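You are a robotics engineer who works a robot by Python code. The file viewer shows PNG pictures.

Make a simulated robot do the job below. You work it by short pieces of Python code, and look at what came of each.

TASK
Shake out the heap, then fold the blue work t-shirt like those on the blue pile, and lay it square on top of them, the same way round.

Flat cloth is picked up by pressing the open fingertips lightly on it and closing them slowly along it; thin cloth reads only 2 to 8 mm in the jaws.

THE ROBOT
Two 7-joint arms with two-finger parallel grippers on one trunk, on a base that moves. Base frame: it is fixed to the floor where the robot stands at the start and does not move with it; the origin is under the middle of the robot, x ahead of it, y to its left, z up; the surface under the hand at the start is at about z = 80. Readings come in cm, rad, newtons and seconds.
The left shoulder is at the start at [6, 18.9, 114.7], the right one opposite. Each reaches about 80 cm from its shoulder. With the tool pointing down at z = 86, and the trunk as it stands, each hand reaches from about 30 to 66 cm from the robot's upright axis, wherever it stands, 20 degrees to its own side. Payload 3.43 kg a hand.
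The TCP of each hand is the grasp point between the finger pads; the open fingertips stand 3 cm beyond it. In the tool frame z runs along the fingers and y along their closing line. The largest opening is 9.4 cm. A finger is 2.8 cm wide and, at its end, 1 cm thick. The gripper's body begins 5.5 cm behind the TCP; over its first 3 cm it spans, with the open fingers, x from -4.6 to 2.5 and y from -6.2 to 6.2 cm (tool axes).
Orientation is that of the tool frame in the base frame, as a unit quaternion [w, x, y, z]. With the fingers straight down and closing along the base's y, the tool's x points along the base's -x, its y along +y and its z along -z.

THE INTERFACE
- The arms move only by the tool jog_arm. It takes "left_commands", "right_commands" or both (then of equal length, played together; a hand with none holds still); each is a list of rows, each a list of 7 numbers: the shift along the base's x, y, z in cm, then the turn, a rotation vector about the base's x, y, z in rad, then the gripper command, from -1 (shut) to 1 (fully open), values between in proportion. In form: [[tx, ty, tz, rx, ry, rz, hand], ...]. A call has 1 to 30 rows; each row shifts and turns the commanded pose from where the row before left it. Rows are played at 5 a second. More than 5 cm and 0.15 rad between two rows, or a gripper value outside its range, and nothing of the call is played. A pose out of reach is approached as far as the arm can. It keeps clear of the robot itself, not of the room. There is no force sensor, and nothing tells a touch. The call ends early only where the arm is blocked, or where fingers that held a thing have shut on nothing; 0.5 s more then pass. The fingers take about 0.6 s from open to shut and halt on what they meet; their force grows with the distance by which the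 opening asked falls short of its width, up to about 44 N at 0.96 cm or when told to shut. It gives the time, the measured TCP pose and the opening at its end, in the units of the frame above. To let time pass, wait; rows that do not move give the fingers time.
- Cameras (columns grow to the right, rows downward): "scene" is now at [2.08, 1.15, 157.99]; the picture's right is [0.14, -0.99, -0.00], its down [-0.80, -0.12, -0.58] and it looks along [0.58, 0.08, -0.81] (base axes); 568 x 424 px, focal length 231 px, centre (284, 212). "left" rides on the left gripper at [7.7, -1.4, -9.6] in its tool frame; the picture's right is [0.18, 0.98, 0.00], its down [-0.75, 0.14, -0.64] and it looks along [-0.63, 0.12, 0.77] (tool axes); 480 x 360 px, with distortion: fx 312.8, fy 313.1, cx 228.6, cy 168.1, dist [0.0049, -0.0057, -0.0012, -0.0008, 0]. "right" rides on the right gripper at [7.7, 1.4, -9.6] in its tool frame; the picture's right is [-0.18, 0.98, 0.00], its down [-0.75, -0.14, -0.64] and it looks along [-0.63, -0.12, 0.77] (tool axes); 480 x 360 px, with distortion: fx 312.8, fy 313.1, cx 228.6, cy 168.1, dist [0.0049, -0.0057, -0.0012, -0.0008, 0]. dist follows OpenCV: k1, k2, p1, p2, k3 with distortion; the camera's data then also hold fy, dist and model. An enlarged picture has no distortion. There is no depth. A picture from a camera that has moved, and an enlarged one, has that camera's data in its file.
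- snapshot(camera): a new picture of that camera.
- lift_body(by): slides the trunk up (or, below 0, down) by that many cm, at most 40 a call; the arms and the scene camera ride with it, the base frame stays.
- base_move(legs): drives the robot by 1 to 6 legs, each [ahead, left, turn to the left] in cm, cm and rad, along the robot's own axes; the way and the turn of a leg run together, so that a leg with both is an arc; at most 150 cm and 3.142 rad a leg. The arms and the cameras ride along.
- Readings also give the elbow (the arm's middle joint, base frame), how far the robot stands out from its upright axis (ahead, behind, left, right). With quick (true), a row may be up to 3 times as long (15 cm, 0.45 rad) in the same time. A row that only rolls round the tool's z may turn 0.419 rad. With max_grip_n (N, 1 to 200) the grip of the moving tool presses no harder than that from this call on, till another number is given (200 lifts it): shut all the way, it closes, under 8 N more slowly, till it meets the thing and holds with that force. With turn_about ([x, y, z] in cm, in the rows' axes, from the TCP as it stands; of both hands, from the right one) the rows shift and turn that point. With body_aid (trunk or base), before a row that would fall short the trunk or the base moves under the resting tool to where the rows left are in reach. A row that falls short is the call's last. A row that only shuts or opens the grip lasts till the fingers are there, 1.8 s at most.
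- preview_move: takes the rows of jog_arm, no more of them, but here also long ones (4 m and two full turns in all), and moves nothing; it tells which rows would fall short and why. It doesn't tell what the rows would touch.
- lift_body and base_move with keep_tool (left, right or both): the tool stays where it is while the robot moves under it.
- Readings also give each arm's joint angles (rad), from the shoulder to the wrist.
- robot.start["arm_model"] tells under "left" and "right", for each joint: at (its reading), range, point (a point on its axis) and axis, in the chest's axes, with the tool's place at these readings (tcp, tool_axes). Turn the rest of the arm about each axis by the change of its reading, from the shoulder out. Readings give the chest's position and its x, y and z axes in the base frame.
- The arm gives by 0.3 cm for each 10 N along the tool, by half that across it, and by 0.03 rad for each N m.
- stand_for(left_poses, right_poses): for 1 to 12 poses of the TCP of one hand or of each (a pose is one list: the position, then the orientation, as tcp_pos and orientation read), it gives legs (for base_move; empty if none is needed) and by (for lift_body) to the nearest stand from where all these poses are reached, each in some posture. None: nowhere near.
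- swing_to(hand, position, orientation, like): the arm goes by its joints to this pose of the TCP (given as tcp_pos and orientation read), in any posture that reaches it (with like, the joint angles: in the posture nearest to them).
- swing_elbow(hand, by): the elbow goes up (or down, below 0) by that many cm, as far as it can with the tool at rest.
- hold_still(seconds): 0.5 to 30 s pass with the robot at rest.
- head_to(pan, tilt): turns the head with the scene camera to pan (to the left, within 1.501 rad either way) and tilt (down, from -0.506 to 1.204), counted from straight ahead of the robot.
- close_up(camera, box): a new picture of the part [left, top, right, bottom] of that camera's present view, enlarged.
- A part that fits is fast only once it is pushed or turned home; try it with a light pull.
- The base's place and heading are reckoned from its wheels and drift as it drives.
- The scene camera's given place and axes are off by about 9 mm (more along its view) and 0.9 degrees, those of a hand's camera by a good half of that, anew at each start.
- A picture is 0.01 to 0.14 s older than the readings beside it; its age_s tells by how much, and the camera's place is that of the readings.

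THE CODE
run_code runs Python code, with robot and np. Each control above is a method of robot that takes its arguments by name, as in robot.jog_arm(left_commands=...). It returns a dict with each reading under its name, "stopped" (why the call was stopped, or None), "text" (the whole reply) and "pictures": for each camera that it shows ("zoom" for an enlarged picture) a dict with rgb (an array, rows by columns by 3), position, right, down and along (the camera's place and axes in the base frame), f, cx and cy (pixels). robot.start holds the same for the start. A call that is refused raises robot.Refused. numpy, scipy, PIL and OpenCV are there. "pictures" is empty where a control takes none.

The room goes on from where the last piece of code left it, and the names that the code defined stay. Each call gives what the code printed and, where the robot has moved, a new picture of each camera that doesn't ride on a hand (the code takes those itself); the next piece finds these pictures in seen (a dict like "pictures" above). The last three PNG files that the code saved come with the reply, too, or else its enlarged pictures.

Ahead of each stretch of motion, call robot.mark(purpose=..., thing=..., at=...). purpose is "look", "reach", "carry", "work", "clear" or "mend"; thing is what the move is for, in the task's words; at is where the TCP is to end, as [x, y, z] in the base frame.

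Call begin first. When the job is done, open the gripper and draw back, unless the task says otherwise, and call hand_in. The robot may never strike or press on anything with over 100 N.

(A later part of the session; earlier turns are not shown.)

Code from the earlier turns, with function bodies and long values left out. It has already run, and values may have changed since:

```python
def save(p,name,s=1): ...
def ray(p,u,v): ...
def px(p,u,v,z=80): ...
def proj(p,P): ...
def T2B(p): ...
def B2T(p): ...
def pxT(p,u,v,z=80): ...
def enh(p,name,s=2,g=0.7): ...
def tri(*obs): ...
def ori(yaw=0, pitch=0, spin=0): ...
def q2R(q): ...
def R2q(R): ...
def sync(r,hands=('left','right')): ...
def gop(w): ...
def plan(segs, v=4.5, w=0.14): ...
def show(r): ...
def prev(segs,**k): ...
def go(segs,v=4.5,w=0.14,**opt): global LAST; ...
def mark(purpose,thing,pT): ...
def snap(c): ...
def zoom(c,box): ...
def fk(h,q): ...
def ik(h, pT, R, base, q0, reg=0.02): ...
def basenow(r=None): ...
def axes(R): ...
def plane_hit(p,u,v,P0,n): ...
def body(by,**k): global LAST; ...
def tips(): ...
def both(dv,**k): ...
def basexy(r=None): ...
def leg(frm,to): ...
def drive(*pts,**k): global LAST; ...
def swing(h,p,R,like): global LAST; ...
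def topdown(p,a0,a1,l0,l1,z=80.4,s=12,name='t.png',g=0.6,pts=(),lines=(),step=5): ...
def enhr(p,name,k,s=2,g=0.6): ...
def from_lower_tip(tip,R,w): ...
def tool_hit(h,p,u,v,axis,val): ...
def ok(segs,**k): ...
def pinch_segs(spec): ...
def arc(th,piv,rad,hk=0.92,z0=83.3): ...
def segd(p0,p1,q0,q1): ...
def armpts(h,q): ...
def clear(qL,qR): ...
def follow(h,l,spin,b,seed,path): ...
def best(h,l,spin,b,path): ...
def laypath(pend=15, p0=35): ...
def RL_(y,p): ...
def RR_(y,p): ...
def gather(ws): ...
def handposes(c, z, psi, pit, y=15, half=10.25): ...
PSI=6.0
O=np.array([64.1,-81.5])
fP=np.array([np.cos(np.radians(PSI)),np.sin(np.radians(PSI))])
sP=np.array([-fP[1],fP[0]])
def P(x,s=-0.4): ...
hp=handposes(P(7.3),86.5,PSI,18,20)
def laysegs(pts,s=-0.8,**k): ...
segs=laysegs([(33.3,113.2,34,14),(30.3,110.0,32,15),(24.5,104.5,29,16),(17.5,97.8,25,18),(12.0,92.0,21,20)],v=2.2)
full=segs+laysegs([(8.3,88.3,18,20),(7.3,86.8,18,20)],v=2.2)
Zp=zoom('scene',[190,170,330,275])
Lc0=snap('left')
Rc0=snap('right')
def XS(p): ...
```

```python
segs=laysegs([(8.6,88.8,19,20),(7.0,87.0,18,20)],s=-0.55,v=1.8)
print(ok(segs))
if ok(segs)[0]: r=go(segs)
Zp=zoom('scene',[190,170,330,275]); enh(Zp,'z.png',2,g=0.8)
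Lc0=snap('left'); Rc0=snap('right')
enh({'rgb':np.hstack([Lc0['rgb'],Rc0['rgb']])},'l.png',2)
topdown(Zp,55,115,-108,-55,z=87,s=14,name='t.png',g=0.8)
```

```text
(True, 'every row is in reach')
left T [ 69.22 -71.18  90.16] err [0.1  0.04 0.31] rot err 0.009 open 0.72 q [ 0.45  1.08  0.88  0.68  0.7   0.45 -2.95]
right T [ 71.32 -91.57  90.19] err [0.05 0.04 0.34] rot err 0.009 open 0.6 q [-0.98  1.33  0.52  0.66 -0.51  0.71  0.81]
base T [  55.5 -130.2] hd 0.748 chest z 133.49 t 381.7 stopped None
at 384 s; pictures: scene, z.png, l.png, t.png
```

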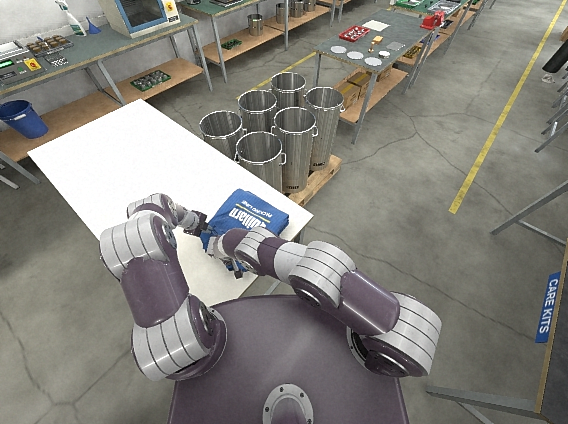

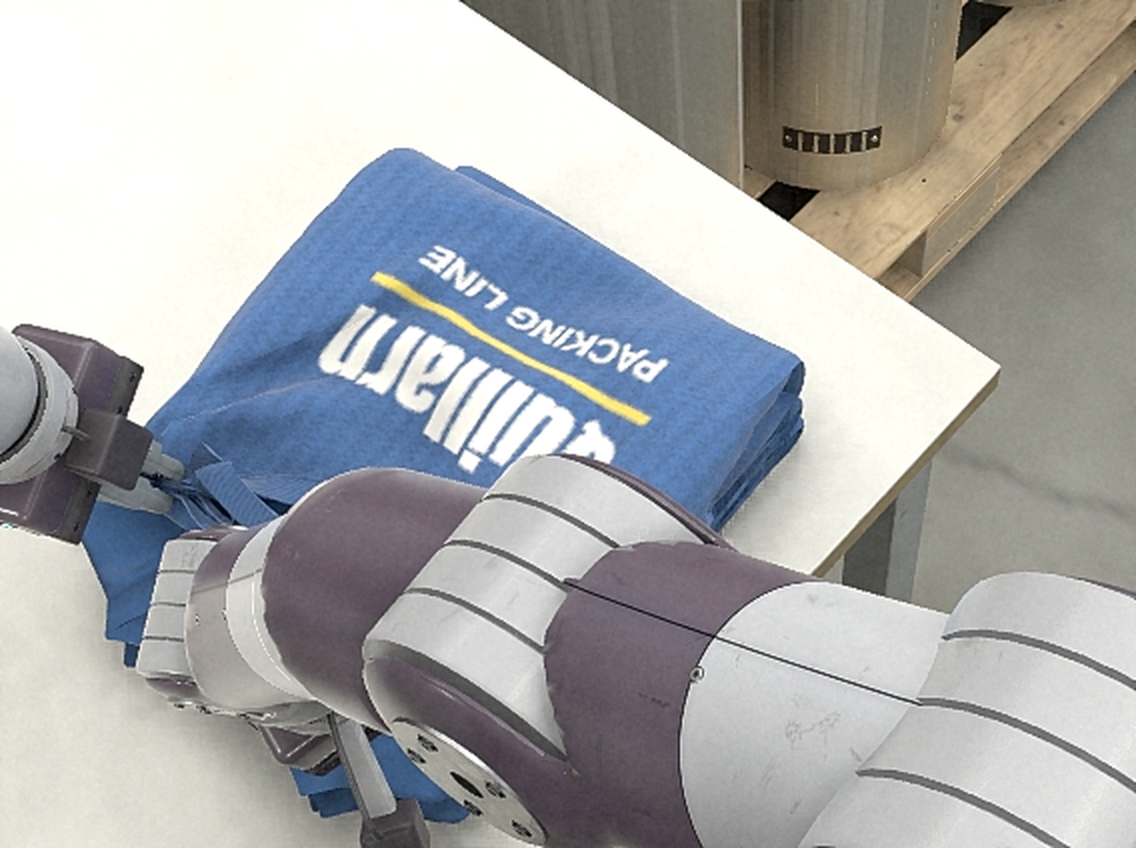

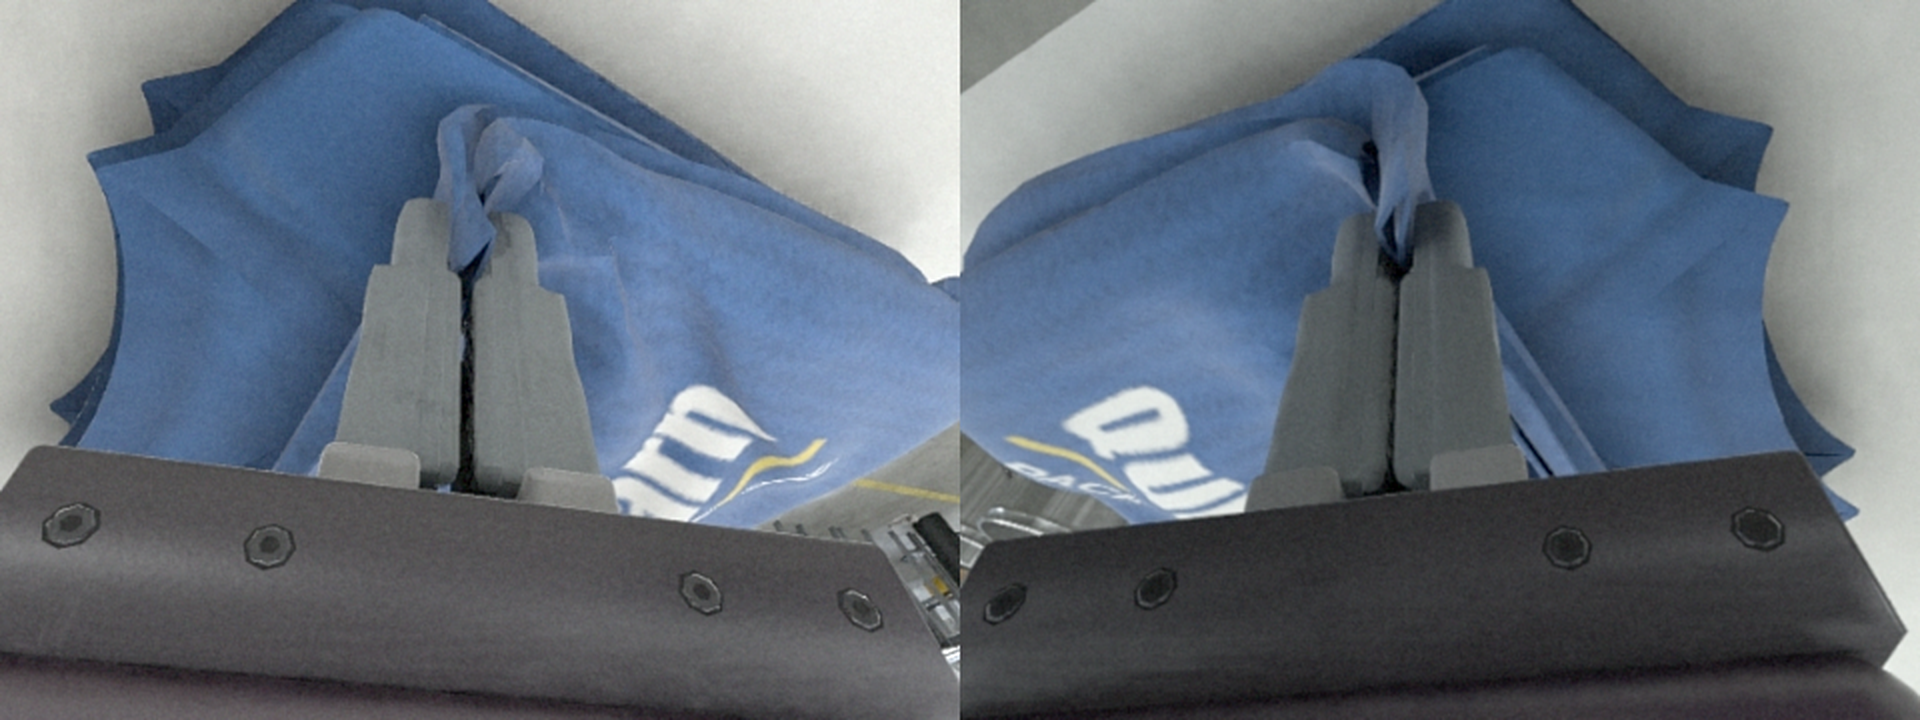

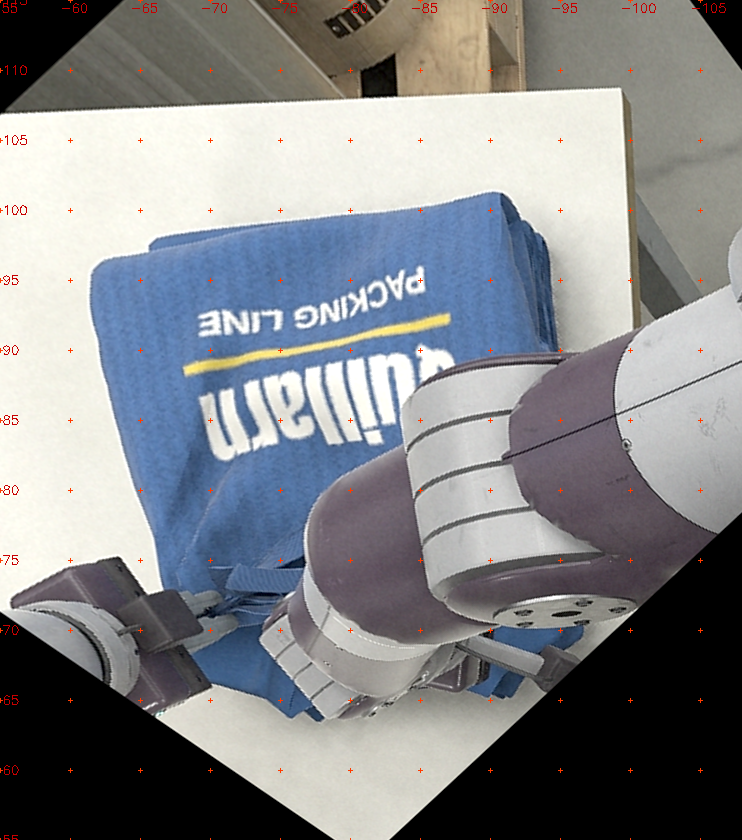

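```python
for nm,obs in dict(yellowL=((Lc0,825/2,442/2),(Zp,375/2,277/2)),yellowR=((Rc0,46/2,440/2),(Zp,646/2,420/2)),nTop=((Lc0,678/2,395/2),(Zp,320/2,362/2)),P=((Rc0,50/2,470/2),(Zp,660/2,372/2))).items():
    p,e=tri(*obs); print(nm,p,e,XS(p))
print('pile collarL',tri((Lc0,88/2,155/2),(Rc0,(1857-960)/2,516/2)),tri((Lc0,88/2,155/2),(Zp,107/2,637/2)),'collarR',tri((Rc0,(1789-960)/2,203/2),(Zp,292/2,770/2)))
for z in (85,86):
    print(z,'L cam collar/shoulder',[XS(pxT(Lc0,u/2,v/2,z).round(1)) for u,v in [(88,155),(375,10),(640,135)]],'R cam',[XS(pxT(Rc0,(u-960)/2,v/2,z).round(1)) for u,v in [(1789,203),(1520,47),(1420,82)]])
for z in (87,88,89,90): print(z,[XS(pxT(Zp,u/2,v/2,z).round(1)) for u,v in [(375,277),(646,420),(398,150),(803,362),(232,463)]])
for h,t in zip(('left','right'),tips()): print(h,XS(t.round(1)))
Z4=zoom('scene',[195,215,255,260]); enh(Z4,'z.png',2,g=0.8)
ZL=zoom('left',[170,30,330,150]); ZR=zoom('right',[130,15,290,135]); enh({'rgb':np.hstack([ZL['rgb'],ZR['rgb']])},'l.png',2)
r=robot.snapshot(camera='left'); print(r.get('left_tcp_pos'))
```

```text
yellowL [ 87.  -71.   90.5] [0.33 0.33] (23.9, 8.0, 90.5)
yellowR [ 91.  -88.4  90.4] [0.12 0.12] (26.0, -9.7, 90.4)
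nTop [ 81.4 -72.3  88.6] [0.7 0.7] (18.2, 7.3, 88.6)
P [ 93.7 -86.6  90.4] [0.32 0.32] (28.9, -8.2, 90.4)
pile collarL (array([ 63.2, -74.2,  84.5]), array([0.14, 0.14])) (array([ 63.5, -74.2,  84.5]), array([0.48, 0.48])) collarR (array([ 65.3, -87.5,  83.9]), array([0.84, 0.84]))
85 L cam collar/shoulder [(-0.3, 7.7, 85.0), (4.0, 13.0, 85.0), (11.8, 13.1, 85.0)] R cam [(-0.3, -7.3, 85.0), (3.8, -13.1, 85.0), (6.2, -13.2, 85.0)]
86 L cam collar/shoulder [(-0.3, 8.4, 86.0), (3.6, 13.2, 86.0), (10.9, 13.3, 86.0)] R cam [(-0.2, -8.1, 86.0), (3.4, -13.3, 86.0), (5.6, -13.6, 86.0)]
87 [(25.7, 10.7, 87.0), (27.6, -8.4, 87.0), (33.6, 16.3, 87.0), (36.0, -13.1, 87.0), (11.6, 8.2, 87.0)]
88 [(25.2, 10.0, 88.0), (27.1, -8.8, 88.0), (33.1, 15.5, 88.0), (35.5, -13.5, 88.0), (11.4, 7.6, 88.0)]
89 [(24.8, 9.4, 89.0), (26.7, -9.2, 89.0), (32.5, 14.9, 89.0), (34.9, -13.9, 89.0), (11.1, 7.0, 89.0)]
90 [(24.3, 8.7, 90.0), (26.2, -9.7, 90.0), (32.1, 14.1, 90.0), (34.4, -14.3, 90.0), (10.8, 6.4, 90.0)]
left (7.0, 9.7, 87.0)
right (7.0, -10.8, 87.0)
None
at 387 s; pictures: z.png, l.png
```

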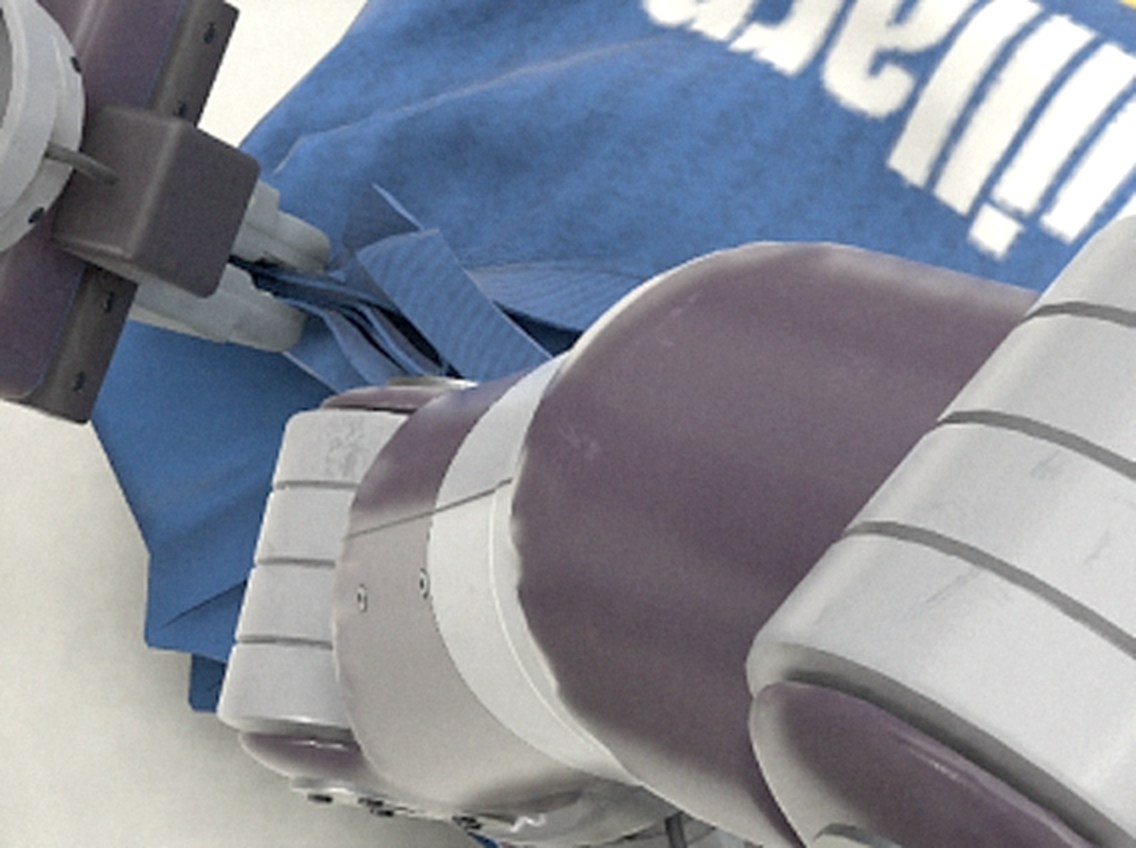

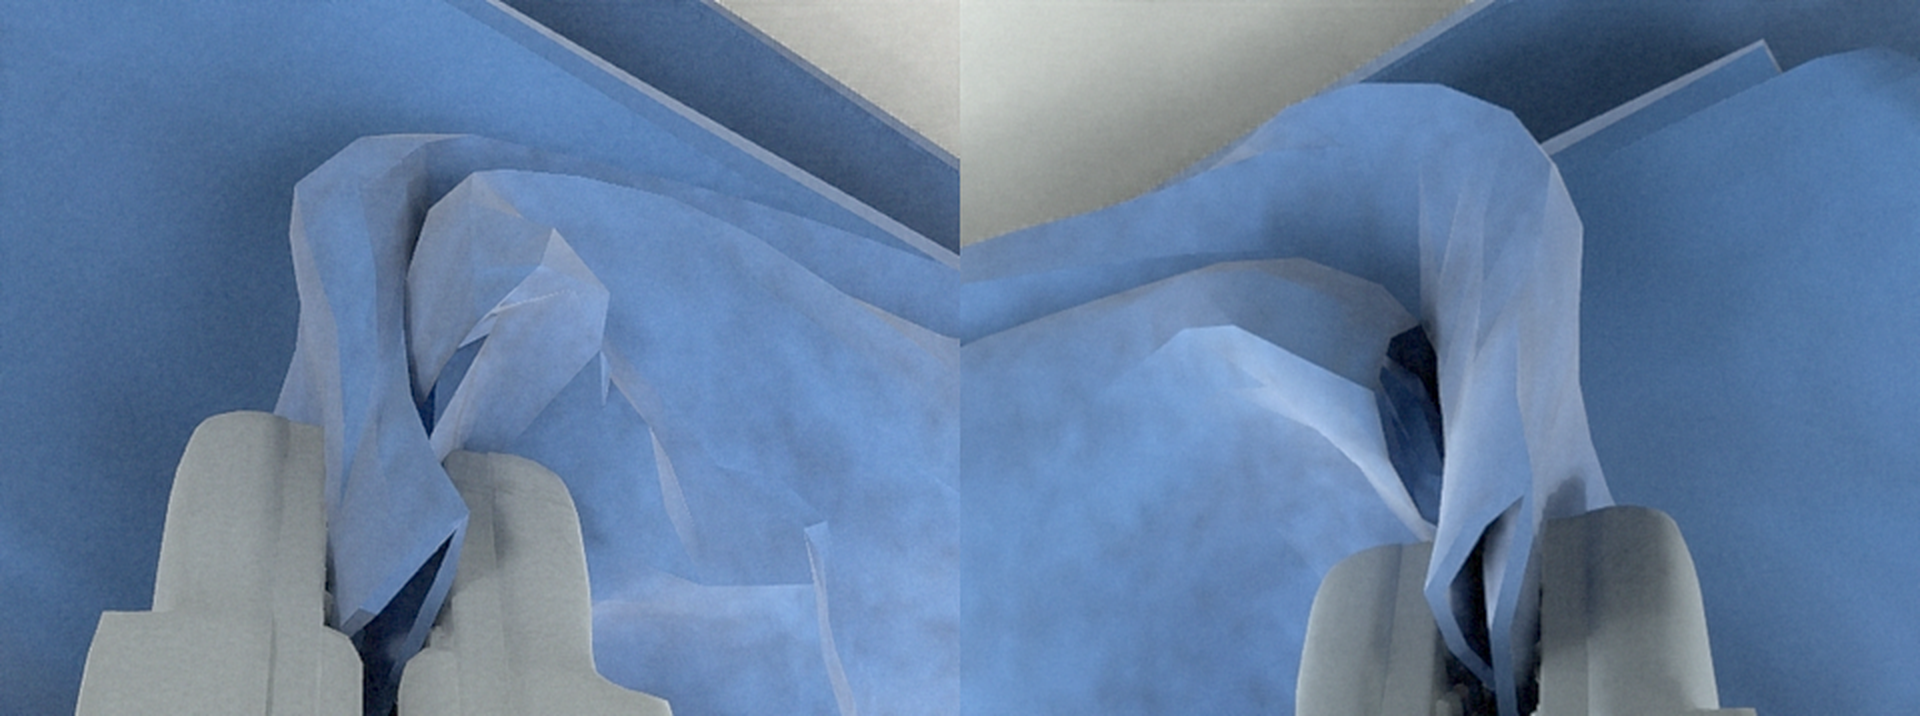

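```python
def pose_far(h,x,s,z,pit,y,w,g=None):
    # (x,s,z): inner edge of the tip of the finger on the far (+x) side
    sg=1 if h=='left' else -1
    R=ori(PSI,pit,-90*sg+y*sg); ax,ay,az=axes(R); yu=ay if ay[:2]@fP>0 else -ay
    return (np.r_[P(x,s),z]-w/2*yu-3*az,R,gop(w) if g is None else g)
mark('work','folded blue work t-shirt on the blue pile',pose_far('right',5.3,-10.6,88,16,20,.6)[0])
segs=[dict(left=pose_far('left',7.2,9.8,88.1,16,20,.7,-1),right=pose_far('right',6.8,-10.7,88.1,16,20,.6,-1),n=1),
      dict(left=pose_far('left',7.0,9.9,88.0,15,20,.7,-1),right=pose_far('right',5.2,-10.6,87.9,15,20,.6,-1),n=3),dict(n=1)]
print(ok(segs)); r=go(segs)
Zp1=zoom('scene',[190,170,330,275])
segs=[dict(left=pose_far('left',7.0,9.9,88.2,12,20,2.0),right=pose_far('right',5.2,-10.6,88.1,12,20,2.0),n=2),
      dict(left=pose_far('left',7.0,9.9,88.4,7,20,5.0),right=pose_far('right',5.2,-10.6,88.3,7,20,5.0),n=3),dict(n=1)]
print(ok(segs))
if ok(segs)[0]:
    mark('clear','folded blue work t-shirt on the blue pile',segs[1]['left'][0]); r=go(segs)
Zp=zoom('scene',[190,170,330,275]); enh(Zp,'z.png',2,g=0.8)
Lc0=snap('left'); Rc0=snap('right')
enh({'rgb':np.hstack([Lc0['rgb'],Rc0['rgb']])},'l.png',2)
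topdown(Zp,55,115,-108,-55,z=89,s=14,name='t.png',g=0.8)
```

```text
(True, 'every row is in reach')
left T [ 68.92 -71.17  90.85] err [-0.04 -0.01  0.04] rot err 0.005 open 0.67 q [ 0.43  1.07  0.83  0.75  0.58  0.44 -2.82]
right T [ 69.33 -91.55  90.85] err [ 0.   -0.05  0.13] rot err 0.007 open 0.58 q [-1.    1.3   0.52  0.69 -0.42  0.7   0.76]
base T [  55.5 -130.2] hd 0.748 chest z 133.52 t 389.2 stopped None
(True, 'every row is in reach')
left T [ 67.4  -72.01  91.07] err [-0.04  0.04 -0.02] rot err 0.004 open 4.99 q [ 0.4   1.06  0.75  0.87  0.26  0.41 -2.5 ]
right T [ 67.55 -90.87  91.04] err [-0.06  0.06  0.05] rot err 0.006 open 4.99 q [-0.97  1.31  0.47  0.7  -0.2   0.67  0.55]
base T [  55.5 -130.2] hd 0.748 chest z 133.52 t 392.5 stopped None
at 395 s; pictures: scene, z.png, l.png, t.png
```

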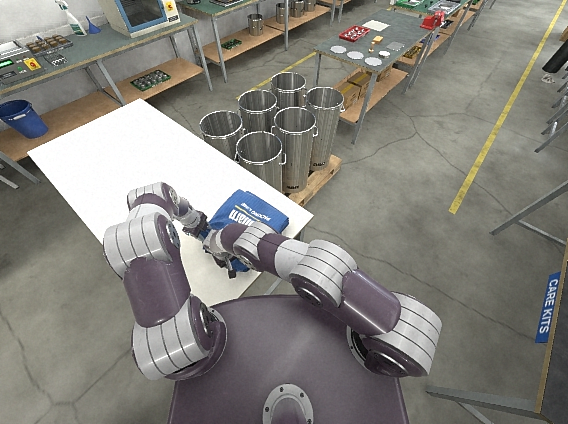

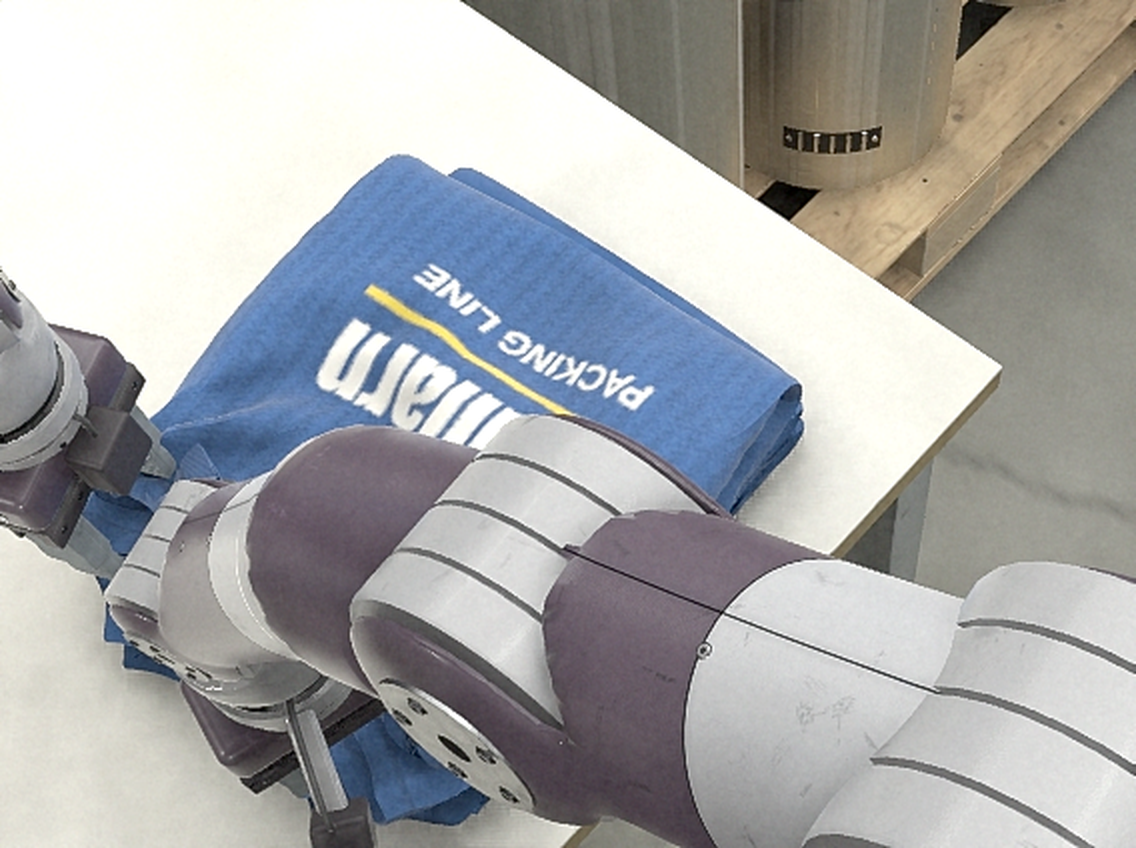

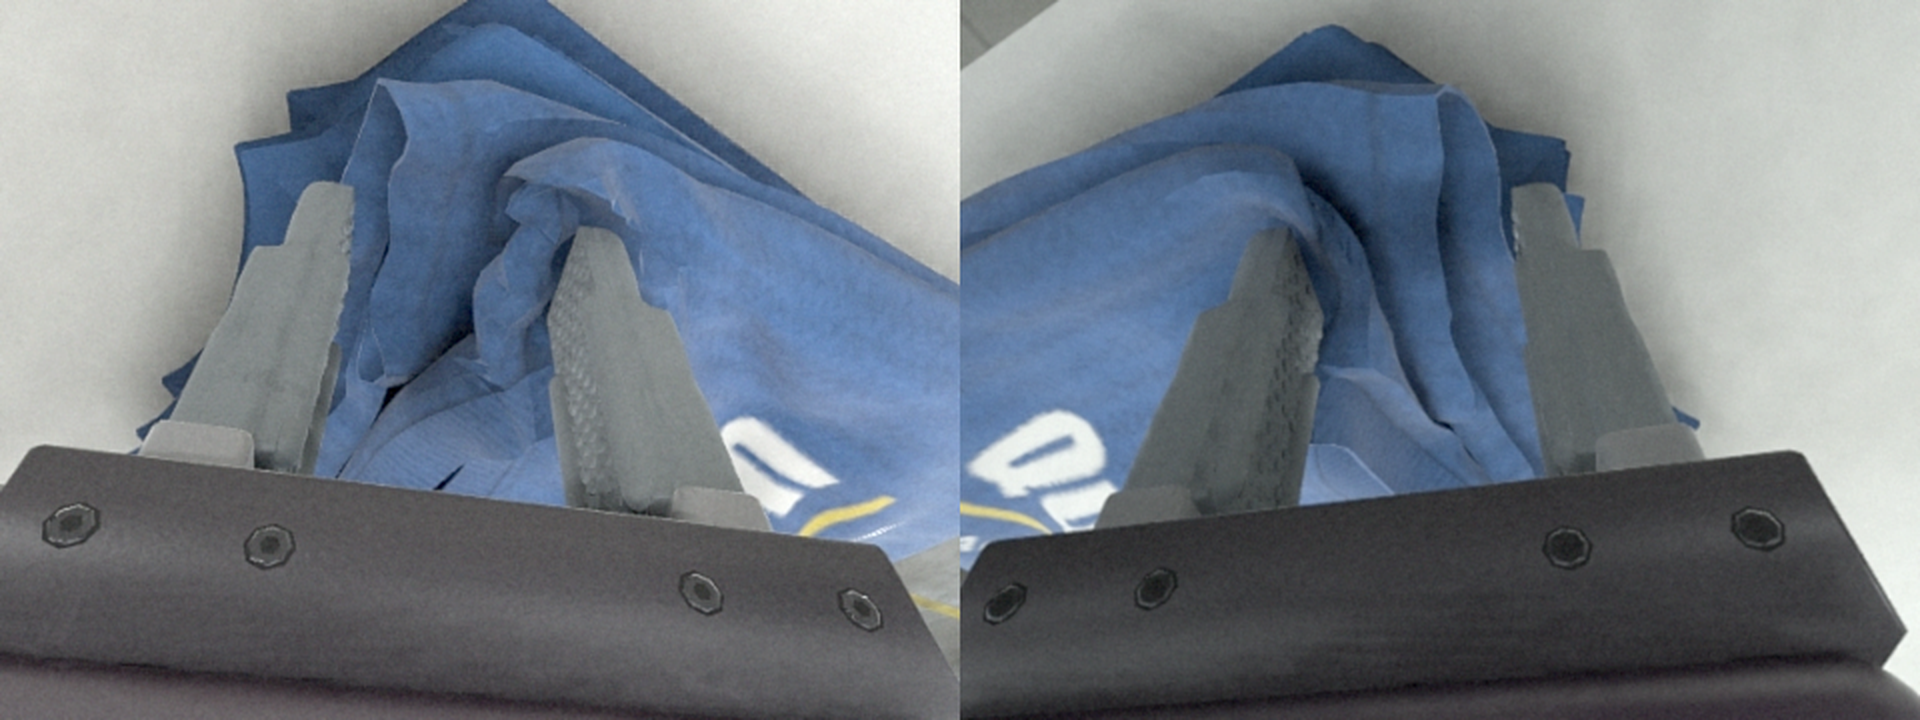

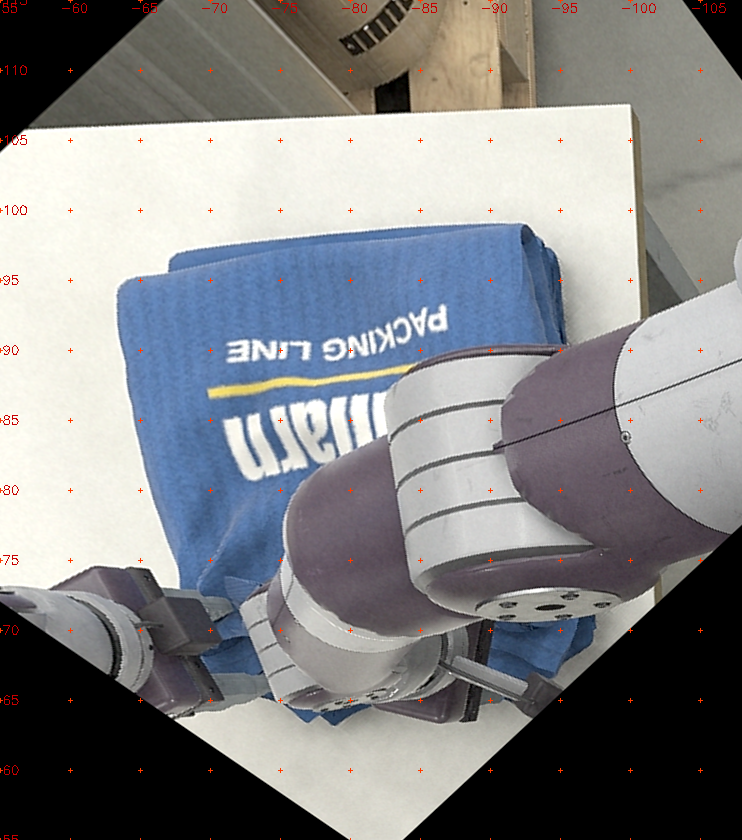

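```python
segs=[dict(left=pose_far('left',2.5,10.4,88.0,5,18,5.0),right=pose_far('right',0.8,-11.1,87.9,5,18,5.0),n=5),
      dict(left=pose_far('left',0.3,10.7,89.3,4,16,5.0),right=pose_far('right',-1.2,-11.4,89.2,4,16,5.0),n=2),
      dict(left=pose_far('left',0.0,11.5,96,6,8,5.0),right=pose_far('right',-1.0,-12.0,96,6,8,5.0),n=3)]
mark('work','collar and shoulders of the blue work t-shirt',segs[0]['left'][0])
print(ok(segs))
if ok(segs)[0]: r=go(segs)
Zp=zoom('scene',[190,170,330,275]); enh(Zp,'z.png',2,g=0.8)
Lc0=snap('left'); Rc0=snap('right')
enh(Lc0,'l.png',2); enh(Rc0,'r.png',2)
```

```text
(True, 'every row is in reach')
left T [ 60.09 -70.72  98.79] err [-0.08 -0.02  0.07] rot err 0.002 open 4.99 q [ 0.56  0.76  0.83  1.05  0.22  0.47 -2.83]
right T [ 61.49 -93.56  98.78] err [-0.07 -0.08  0.06] rot err 0.003 open 4.99 q [-1.1   0.99  0.58  0.94 -0.17  0.66  0.44]
base T [  55.5 -130.2] hd 0.748 chest z 133.51 t 398.8 stopped None
at 399 s; pictures: scene, z.png, l.png, r.png
```

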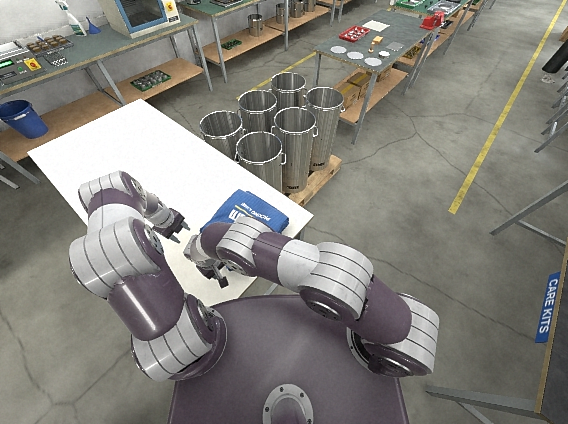

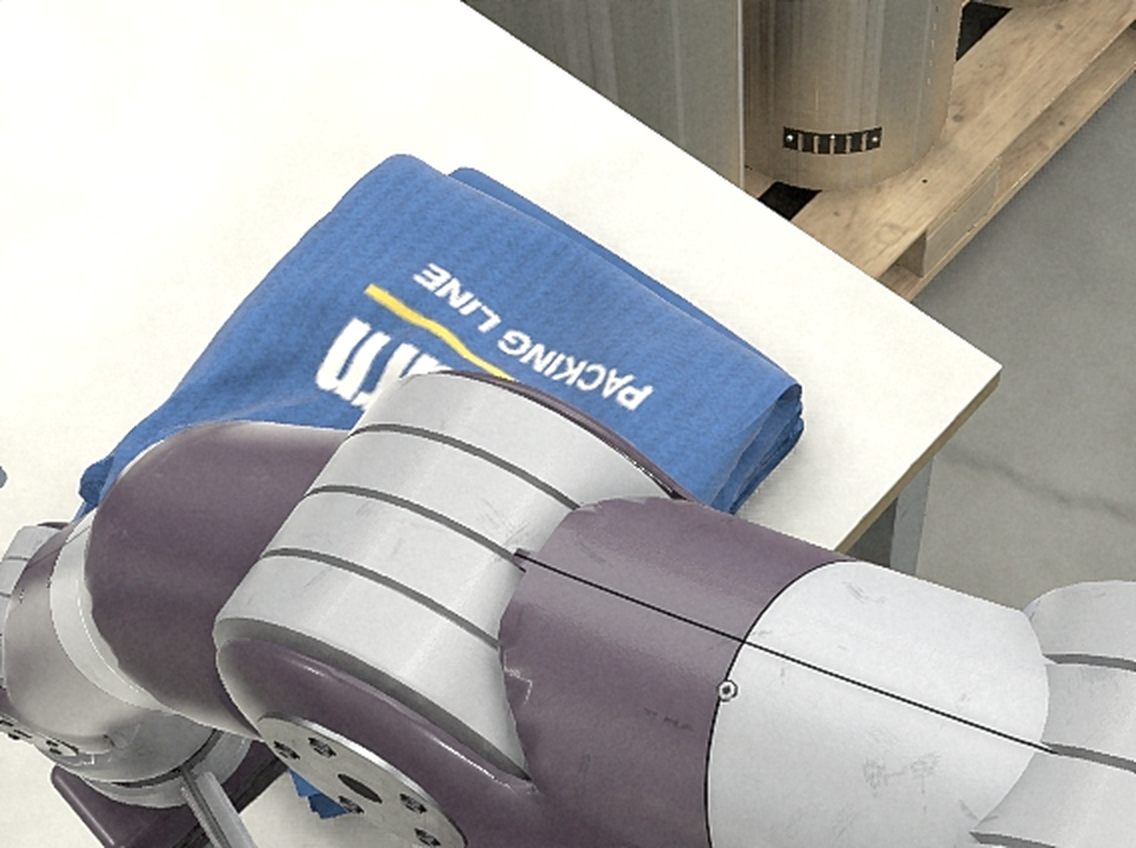

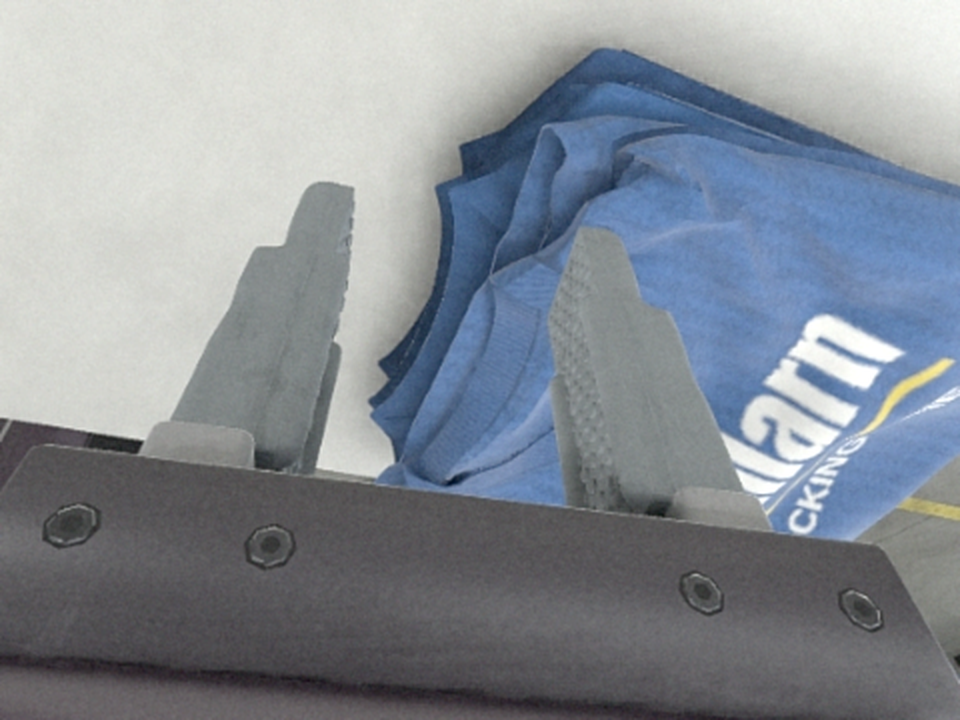

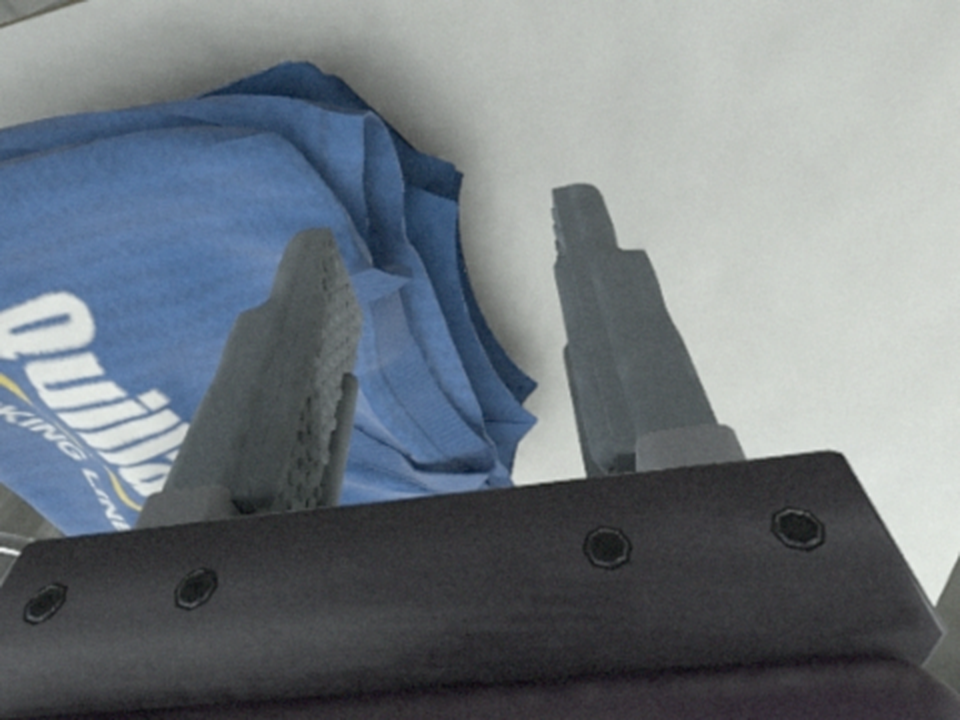

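```python
ZL=zoom('left',[170,15,400,187]); ZR=zoom('right',[60,15,290,187]); LcA,RcA=Lc0,Rc0
enh({'rgb':np.hstack([ZL['rgb'],ZR['rgb']])},'l.png',2)
mark('clear','folded blue work t-shirt on the blue pile',(90,-120,106))
segs=[dict(right=((74,-108,104),ori(PSI,6,85),gop(6))),dict(right=((90,-120,106),ori(PSI,0,85),gop(7)))]
print(ok(segs))
if ok(segs)[0]: r=go(segs)
Zp=zoom('scene',[190,170,330,275]); enh(Zp,'z.png',2,g=0.8)
Rc0=snap('right')
topdown(Zp,55,115,-108,-55,z=88.5,s=14,name='t.png',g=0.8)
```

```text
(True, 'every row is in reach')
left T [ 60.11 -70.67  98.72] err [-0.07  0.02 -0.  ] rot err 0.001 open 4.99 q [ 0.56  0.77  0.86  1.    0.22  0.48 -2.83]
right T [  89.99 -119.91  106.07] err [-0.01  0.09  0.07] rot err 0.006 open 7.08 q [-0.11  0.52  0.48  2.14 -0.56  0.   -0.17]
base T [  55.5 -130.2] hd 0.748 chest z 134.27 t 402.5 stopped None
at 403 s; pictures: scene, l.png, z.png, t.png
```

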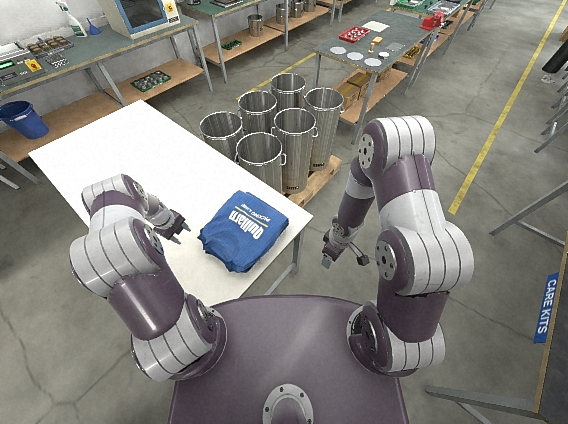

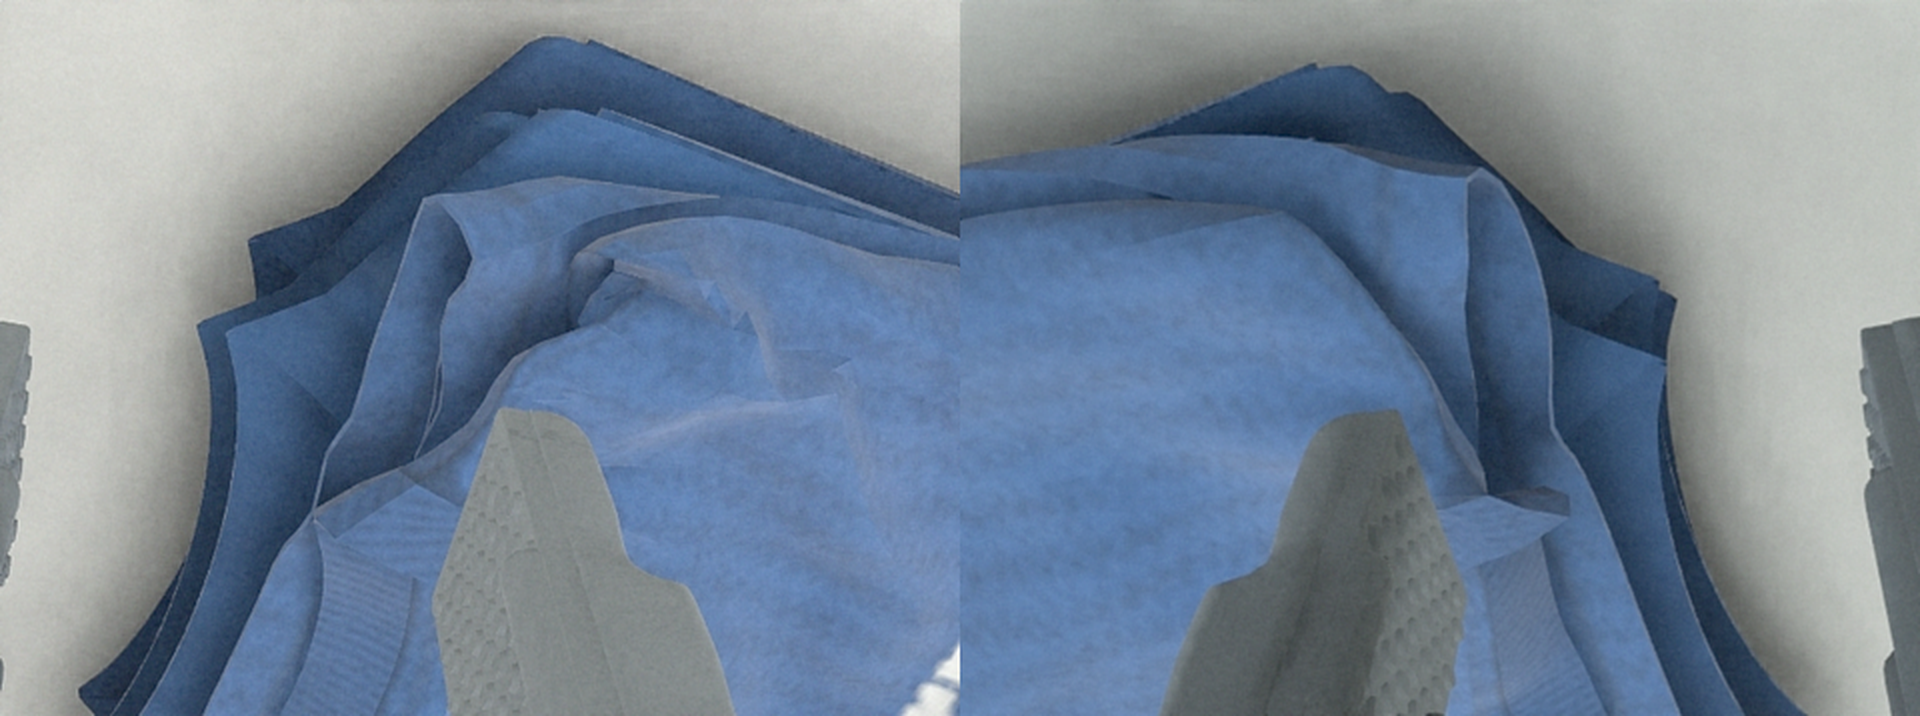

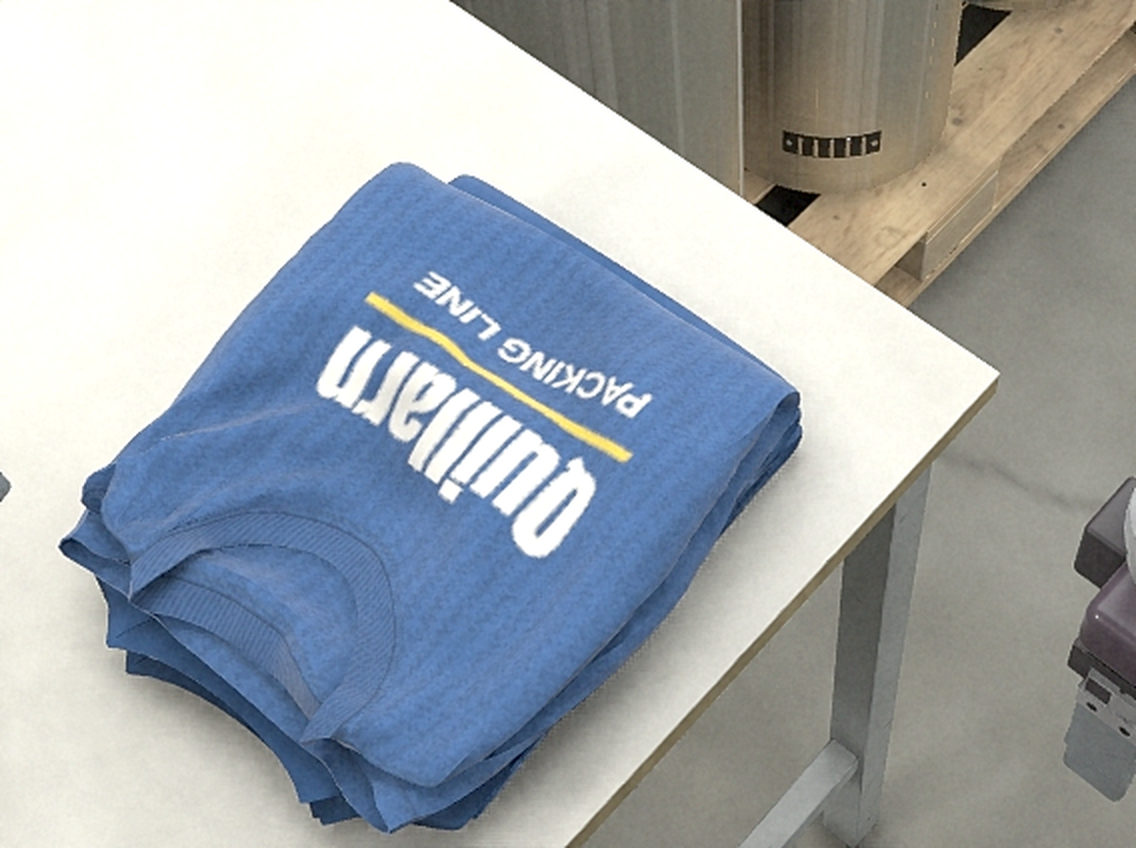

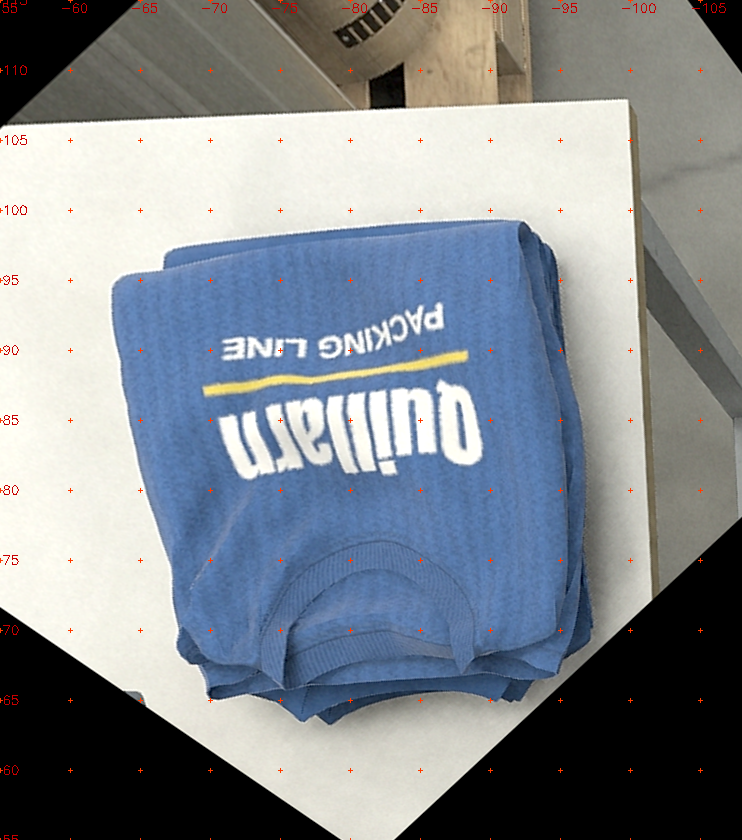

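```python
Rc0=snap('right'); Lc0=snap('left'); enh(Rc0,'r.png',2)
def XSp(p): return tuple(round(x,1) for x in XS(p))
print('collar L',[ (XSp(p),e) for p,e in [tri((ZL,316/2,517/2),(Zp,130/2,602/2))]],'collar R',[ (XSp(p),e) for p,e in [tri((ZR,608/2,517/2),(Zp,305/2,741/2))]])
print('hem L',[ (XSp(p),e) for p,e in [tri((ZL,428/2,198/2),(Zp,60/2,545/2))]],'hem R',[ (XSp(p),e) for p,e in [tri((ZR,518/2,170/2),(Zp,388/2,832/2))]])
print('sh R',[ (XSp(p),e) for p,e in [tri((ZR,322/2,213/2),(Zp,435/2,785/2))]])
print('yellow L',[ (XSp(p),e) for p,e in [tri((Lc0,948/2,362/2),(Zp,369/2,298/2))]])
for z in (87.5,88.5,89.5): print(z,[XSp(pxT(Zp,u/2,v/2,z)) for u,v in [(400,163),(795,392),(600,272),(250,300),(660,620)]])
print('pile',[XSp(pxT(Zp,u/2,v/2,85)) for u,v in [(462,176),(700,318),(106,645),(302,801)]])
```

```text
collar L [((1.9, 5.6, 88.7), array([0.37, 0.37]))] collar R [((2.4, -5.3, 86.2), array([0.61, 0.61]))]
hem L [((1.9, 11.7, 87.8), array([0.53, 0.53]))] hem R [((2.5, -10.8, 81.6), array([0.08, 0.08]))]
sh R [((5.2, -12.2, 85.0), array([0.13, 0.13]))]
yellow L [((22.8, 7.8, 90.6), array([0.38, 0.38]))]
87.5 [(33.0, 15.6, 87.5), (34.2, -13.9, 87.5), (34.0, 0.4, 87.5), (20.1, 15.5, 87.5), (18.5, -16.6, 87.5)]
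88.5 [(32.5, 14.9, 88.5), (33.7, -14.3, 88.5), (33.5, -0.2, 88.5), (19.7, 14.8, 88.5), (18.1, -16.9, 88.5)]
89.5 [(32.0, 14.2, 89.5), (33.2, -14.6, 89.5), (33.0, -0.7, 89.5), (19.4, 14.1, 89.5), (17.8, -17.3, 89.5)]
pile [(35.9, 13.4, 85.0), (36.3, -5.3, 85.0), (0.4, 7.1, 85.0), (0.5, -7.5, 85.0)]
at 403 s; pictures: r.png
```

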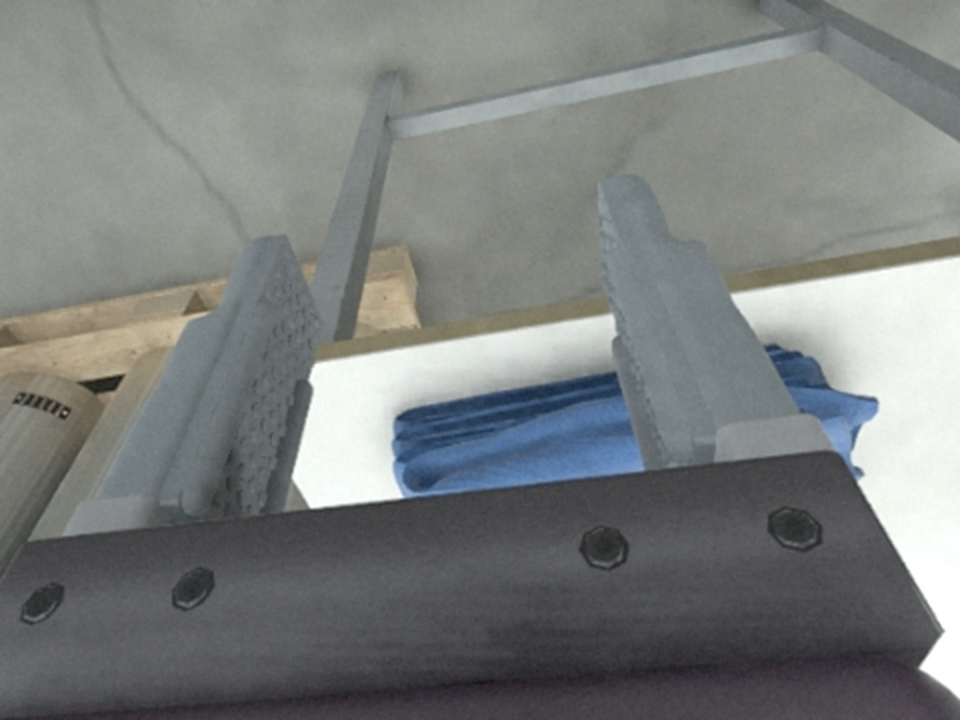

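```python
Z5=zoom('right',[180,150,450,260]); enh(Z5,'r.png',2)
Z6=zoom('right',[185,170,325,255]); enh(Z6,'l.png',2)
Z7=zoom('scene',[250,205,300,275]); enh(Z7,'z.png',2,g=0.8)
print(Z5['rgb'].shape,Z6['rgb'].shape)
```

```text
(358, 480, 3) (358, 480, 3)
at 403 s; pictures: r.png, l.png, z.png
```

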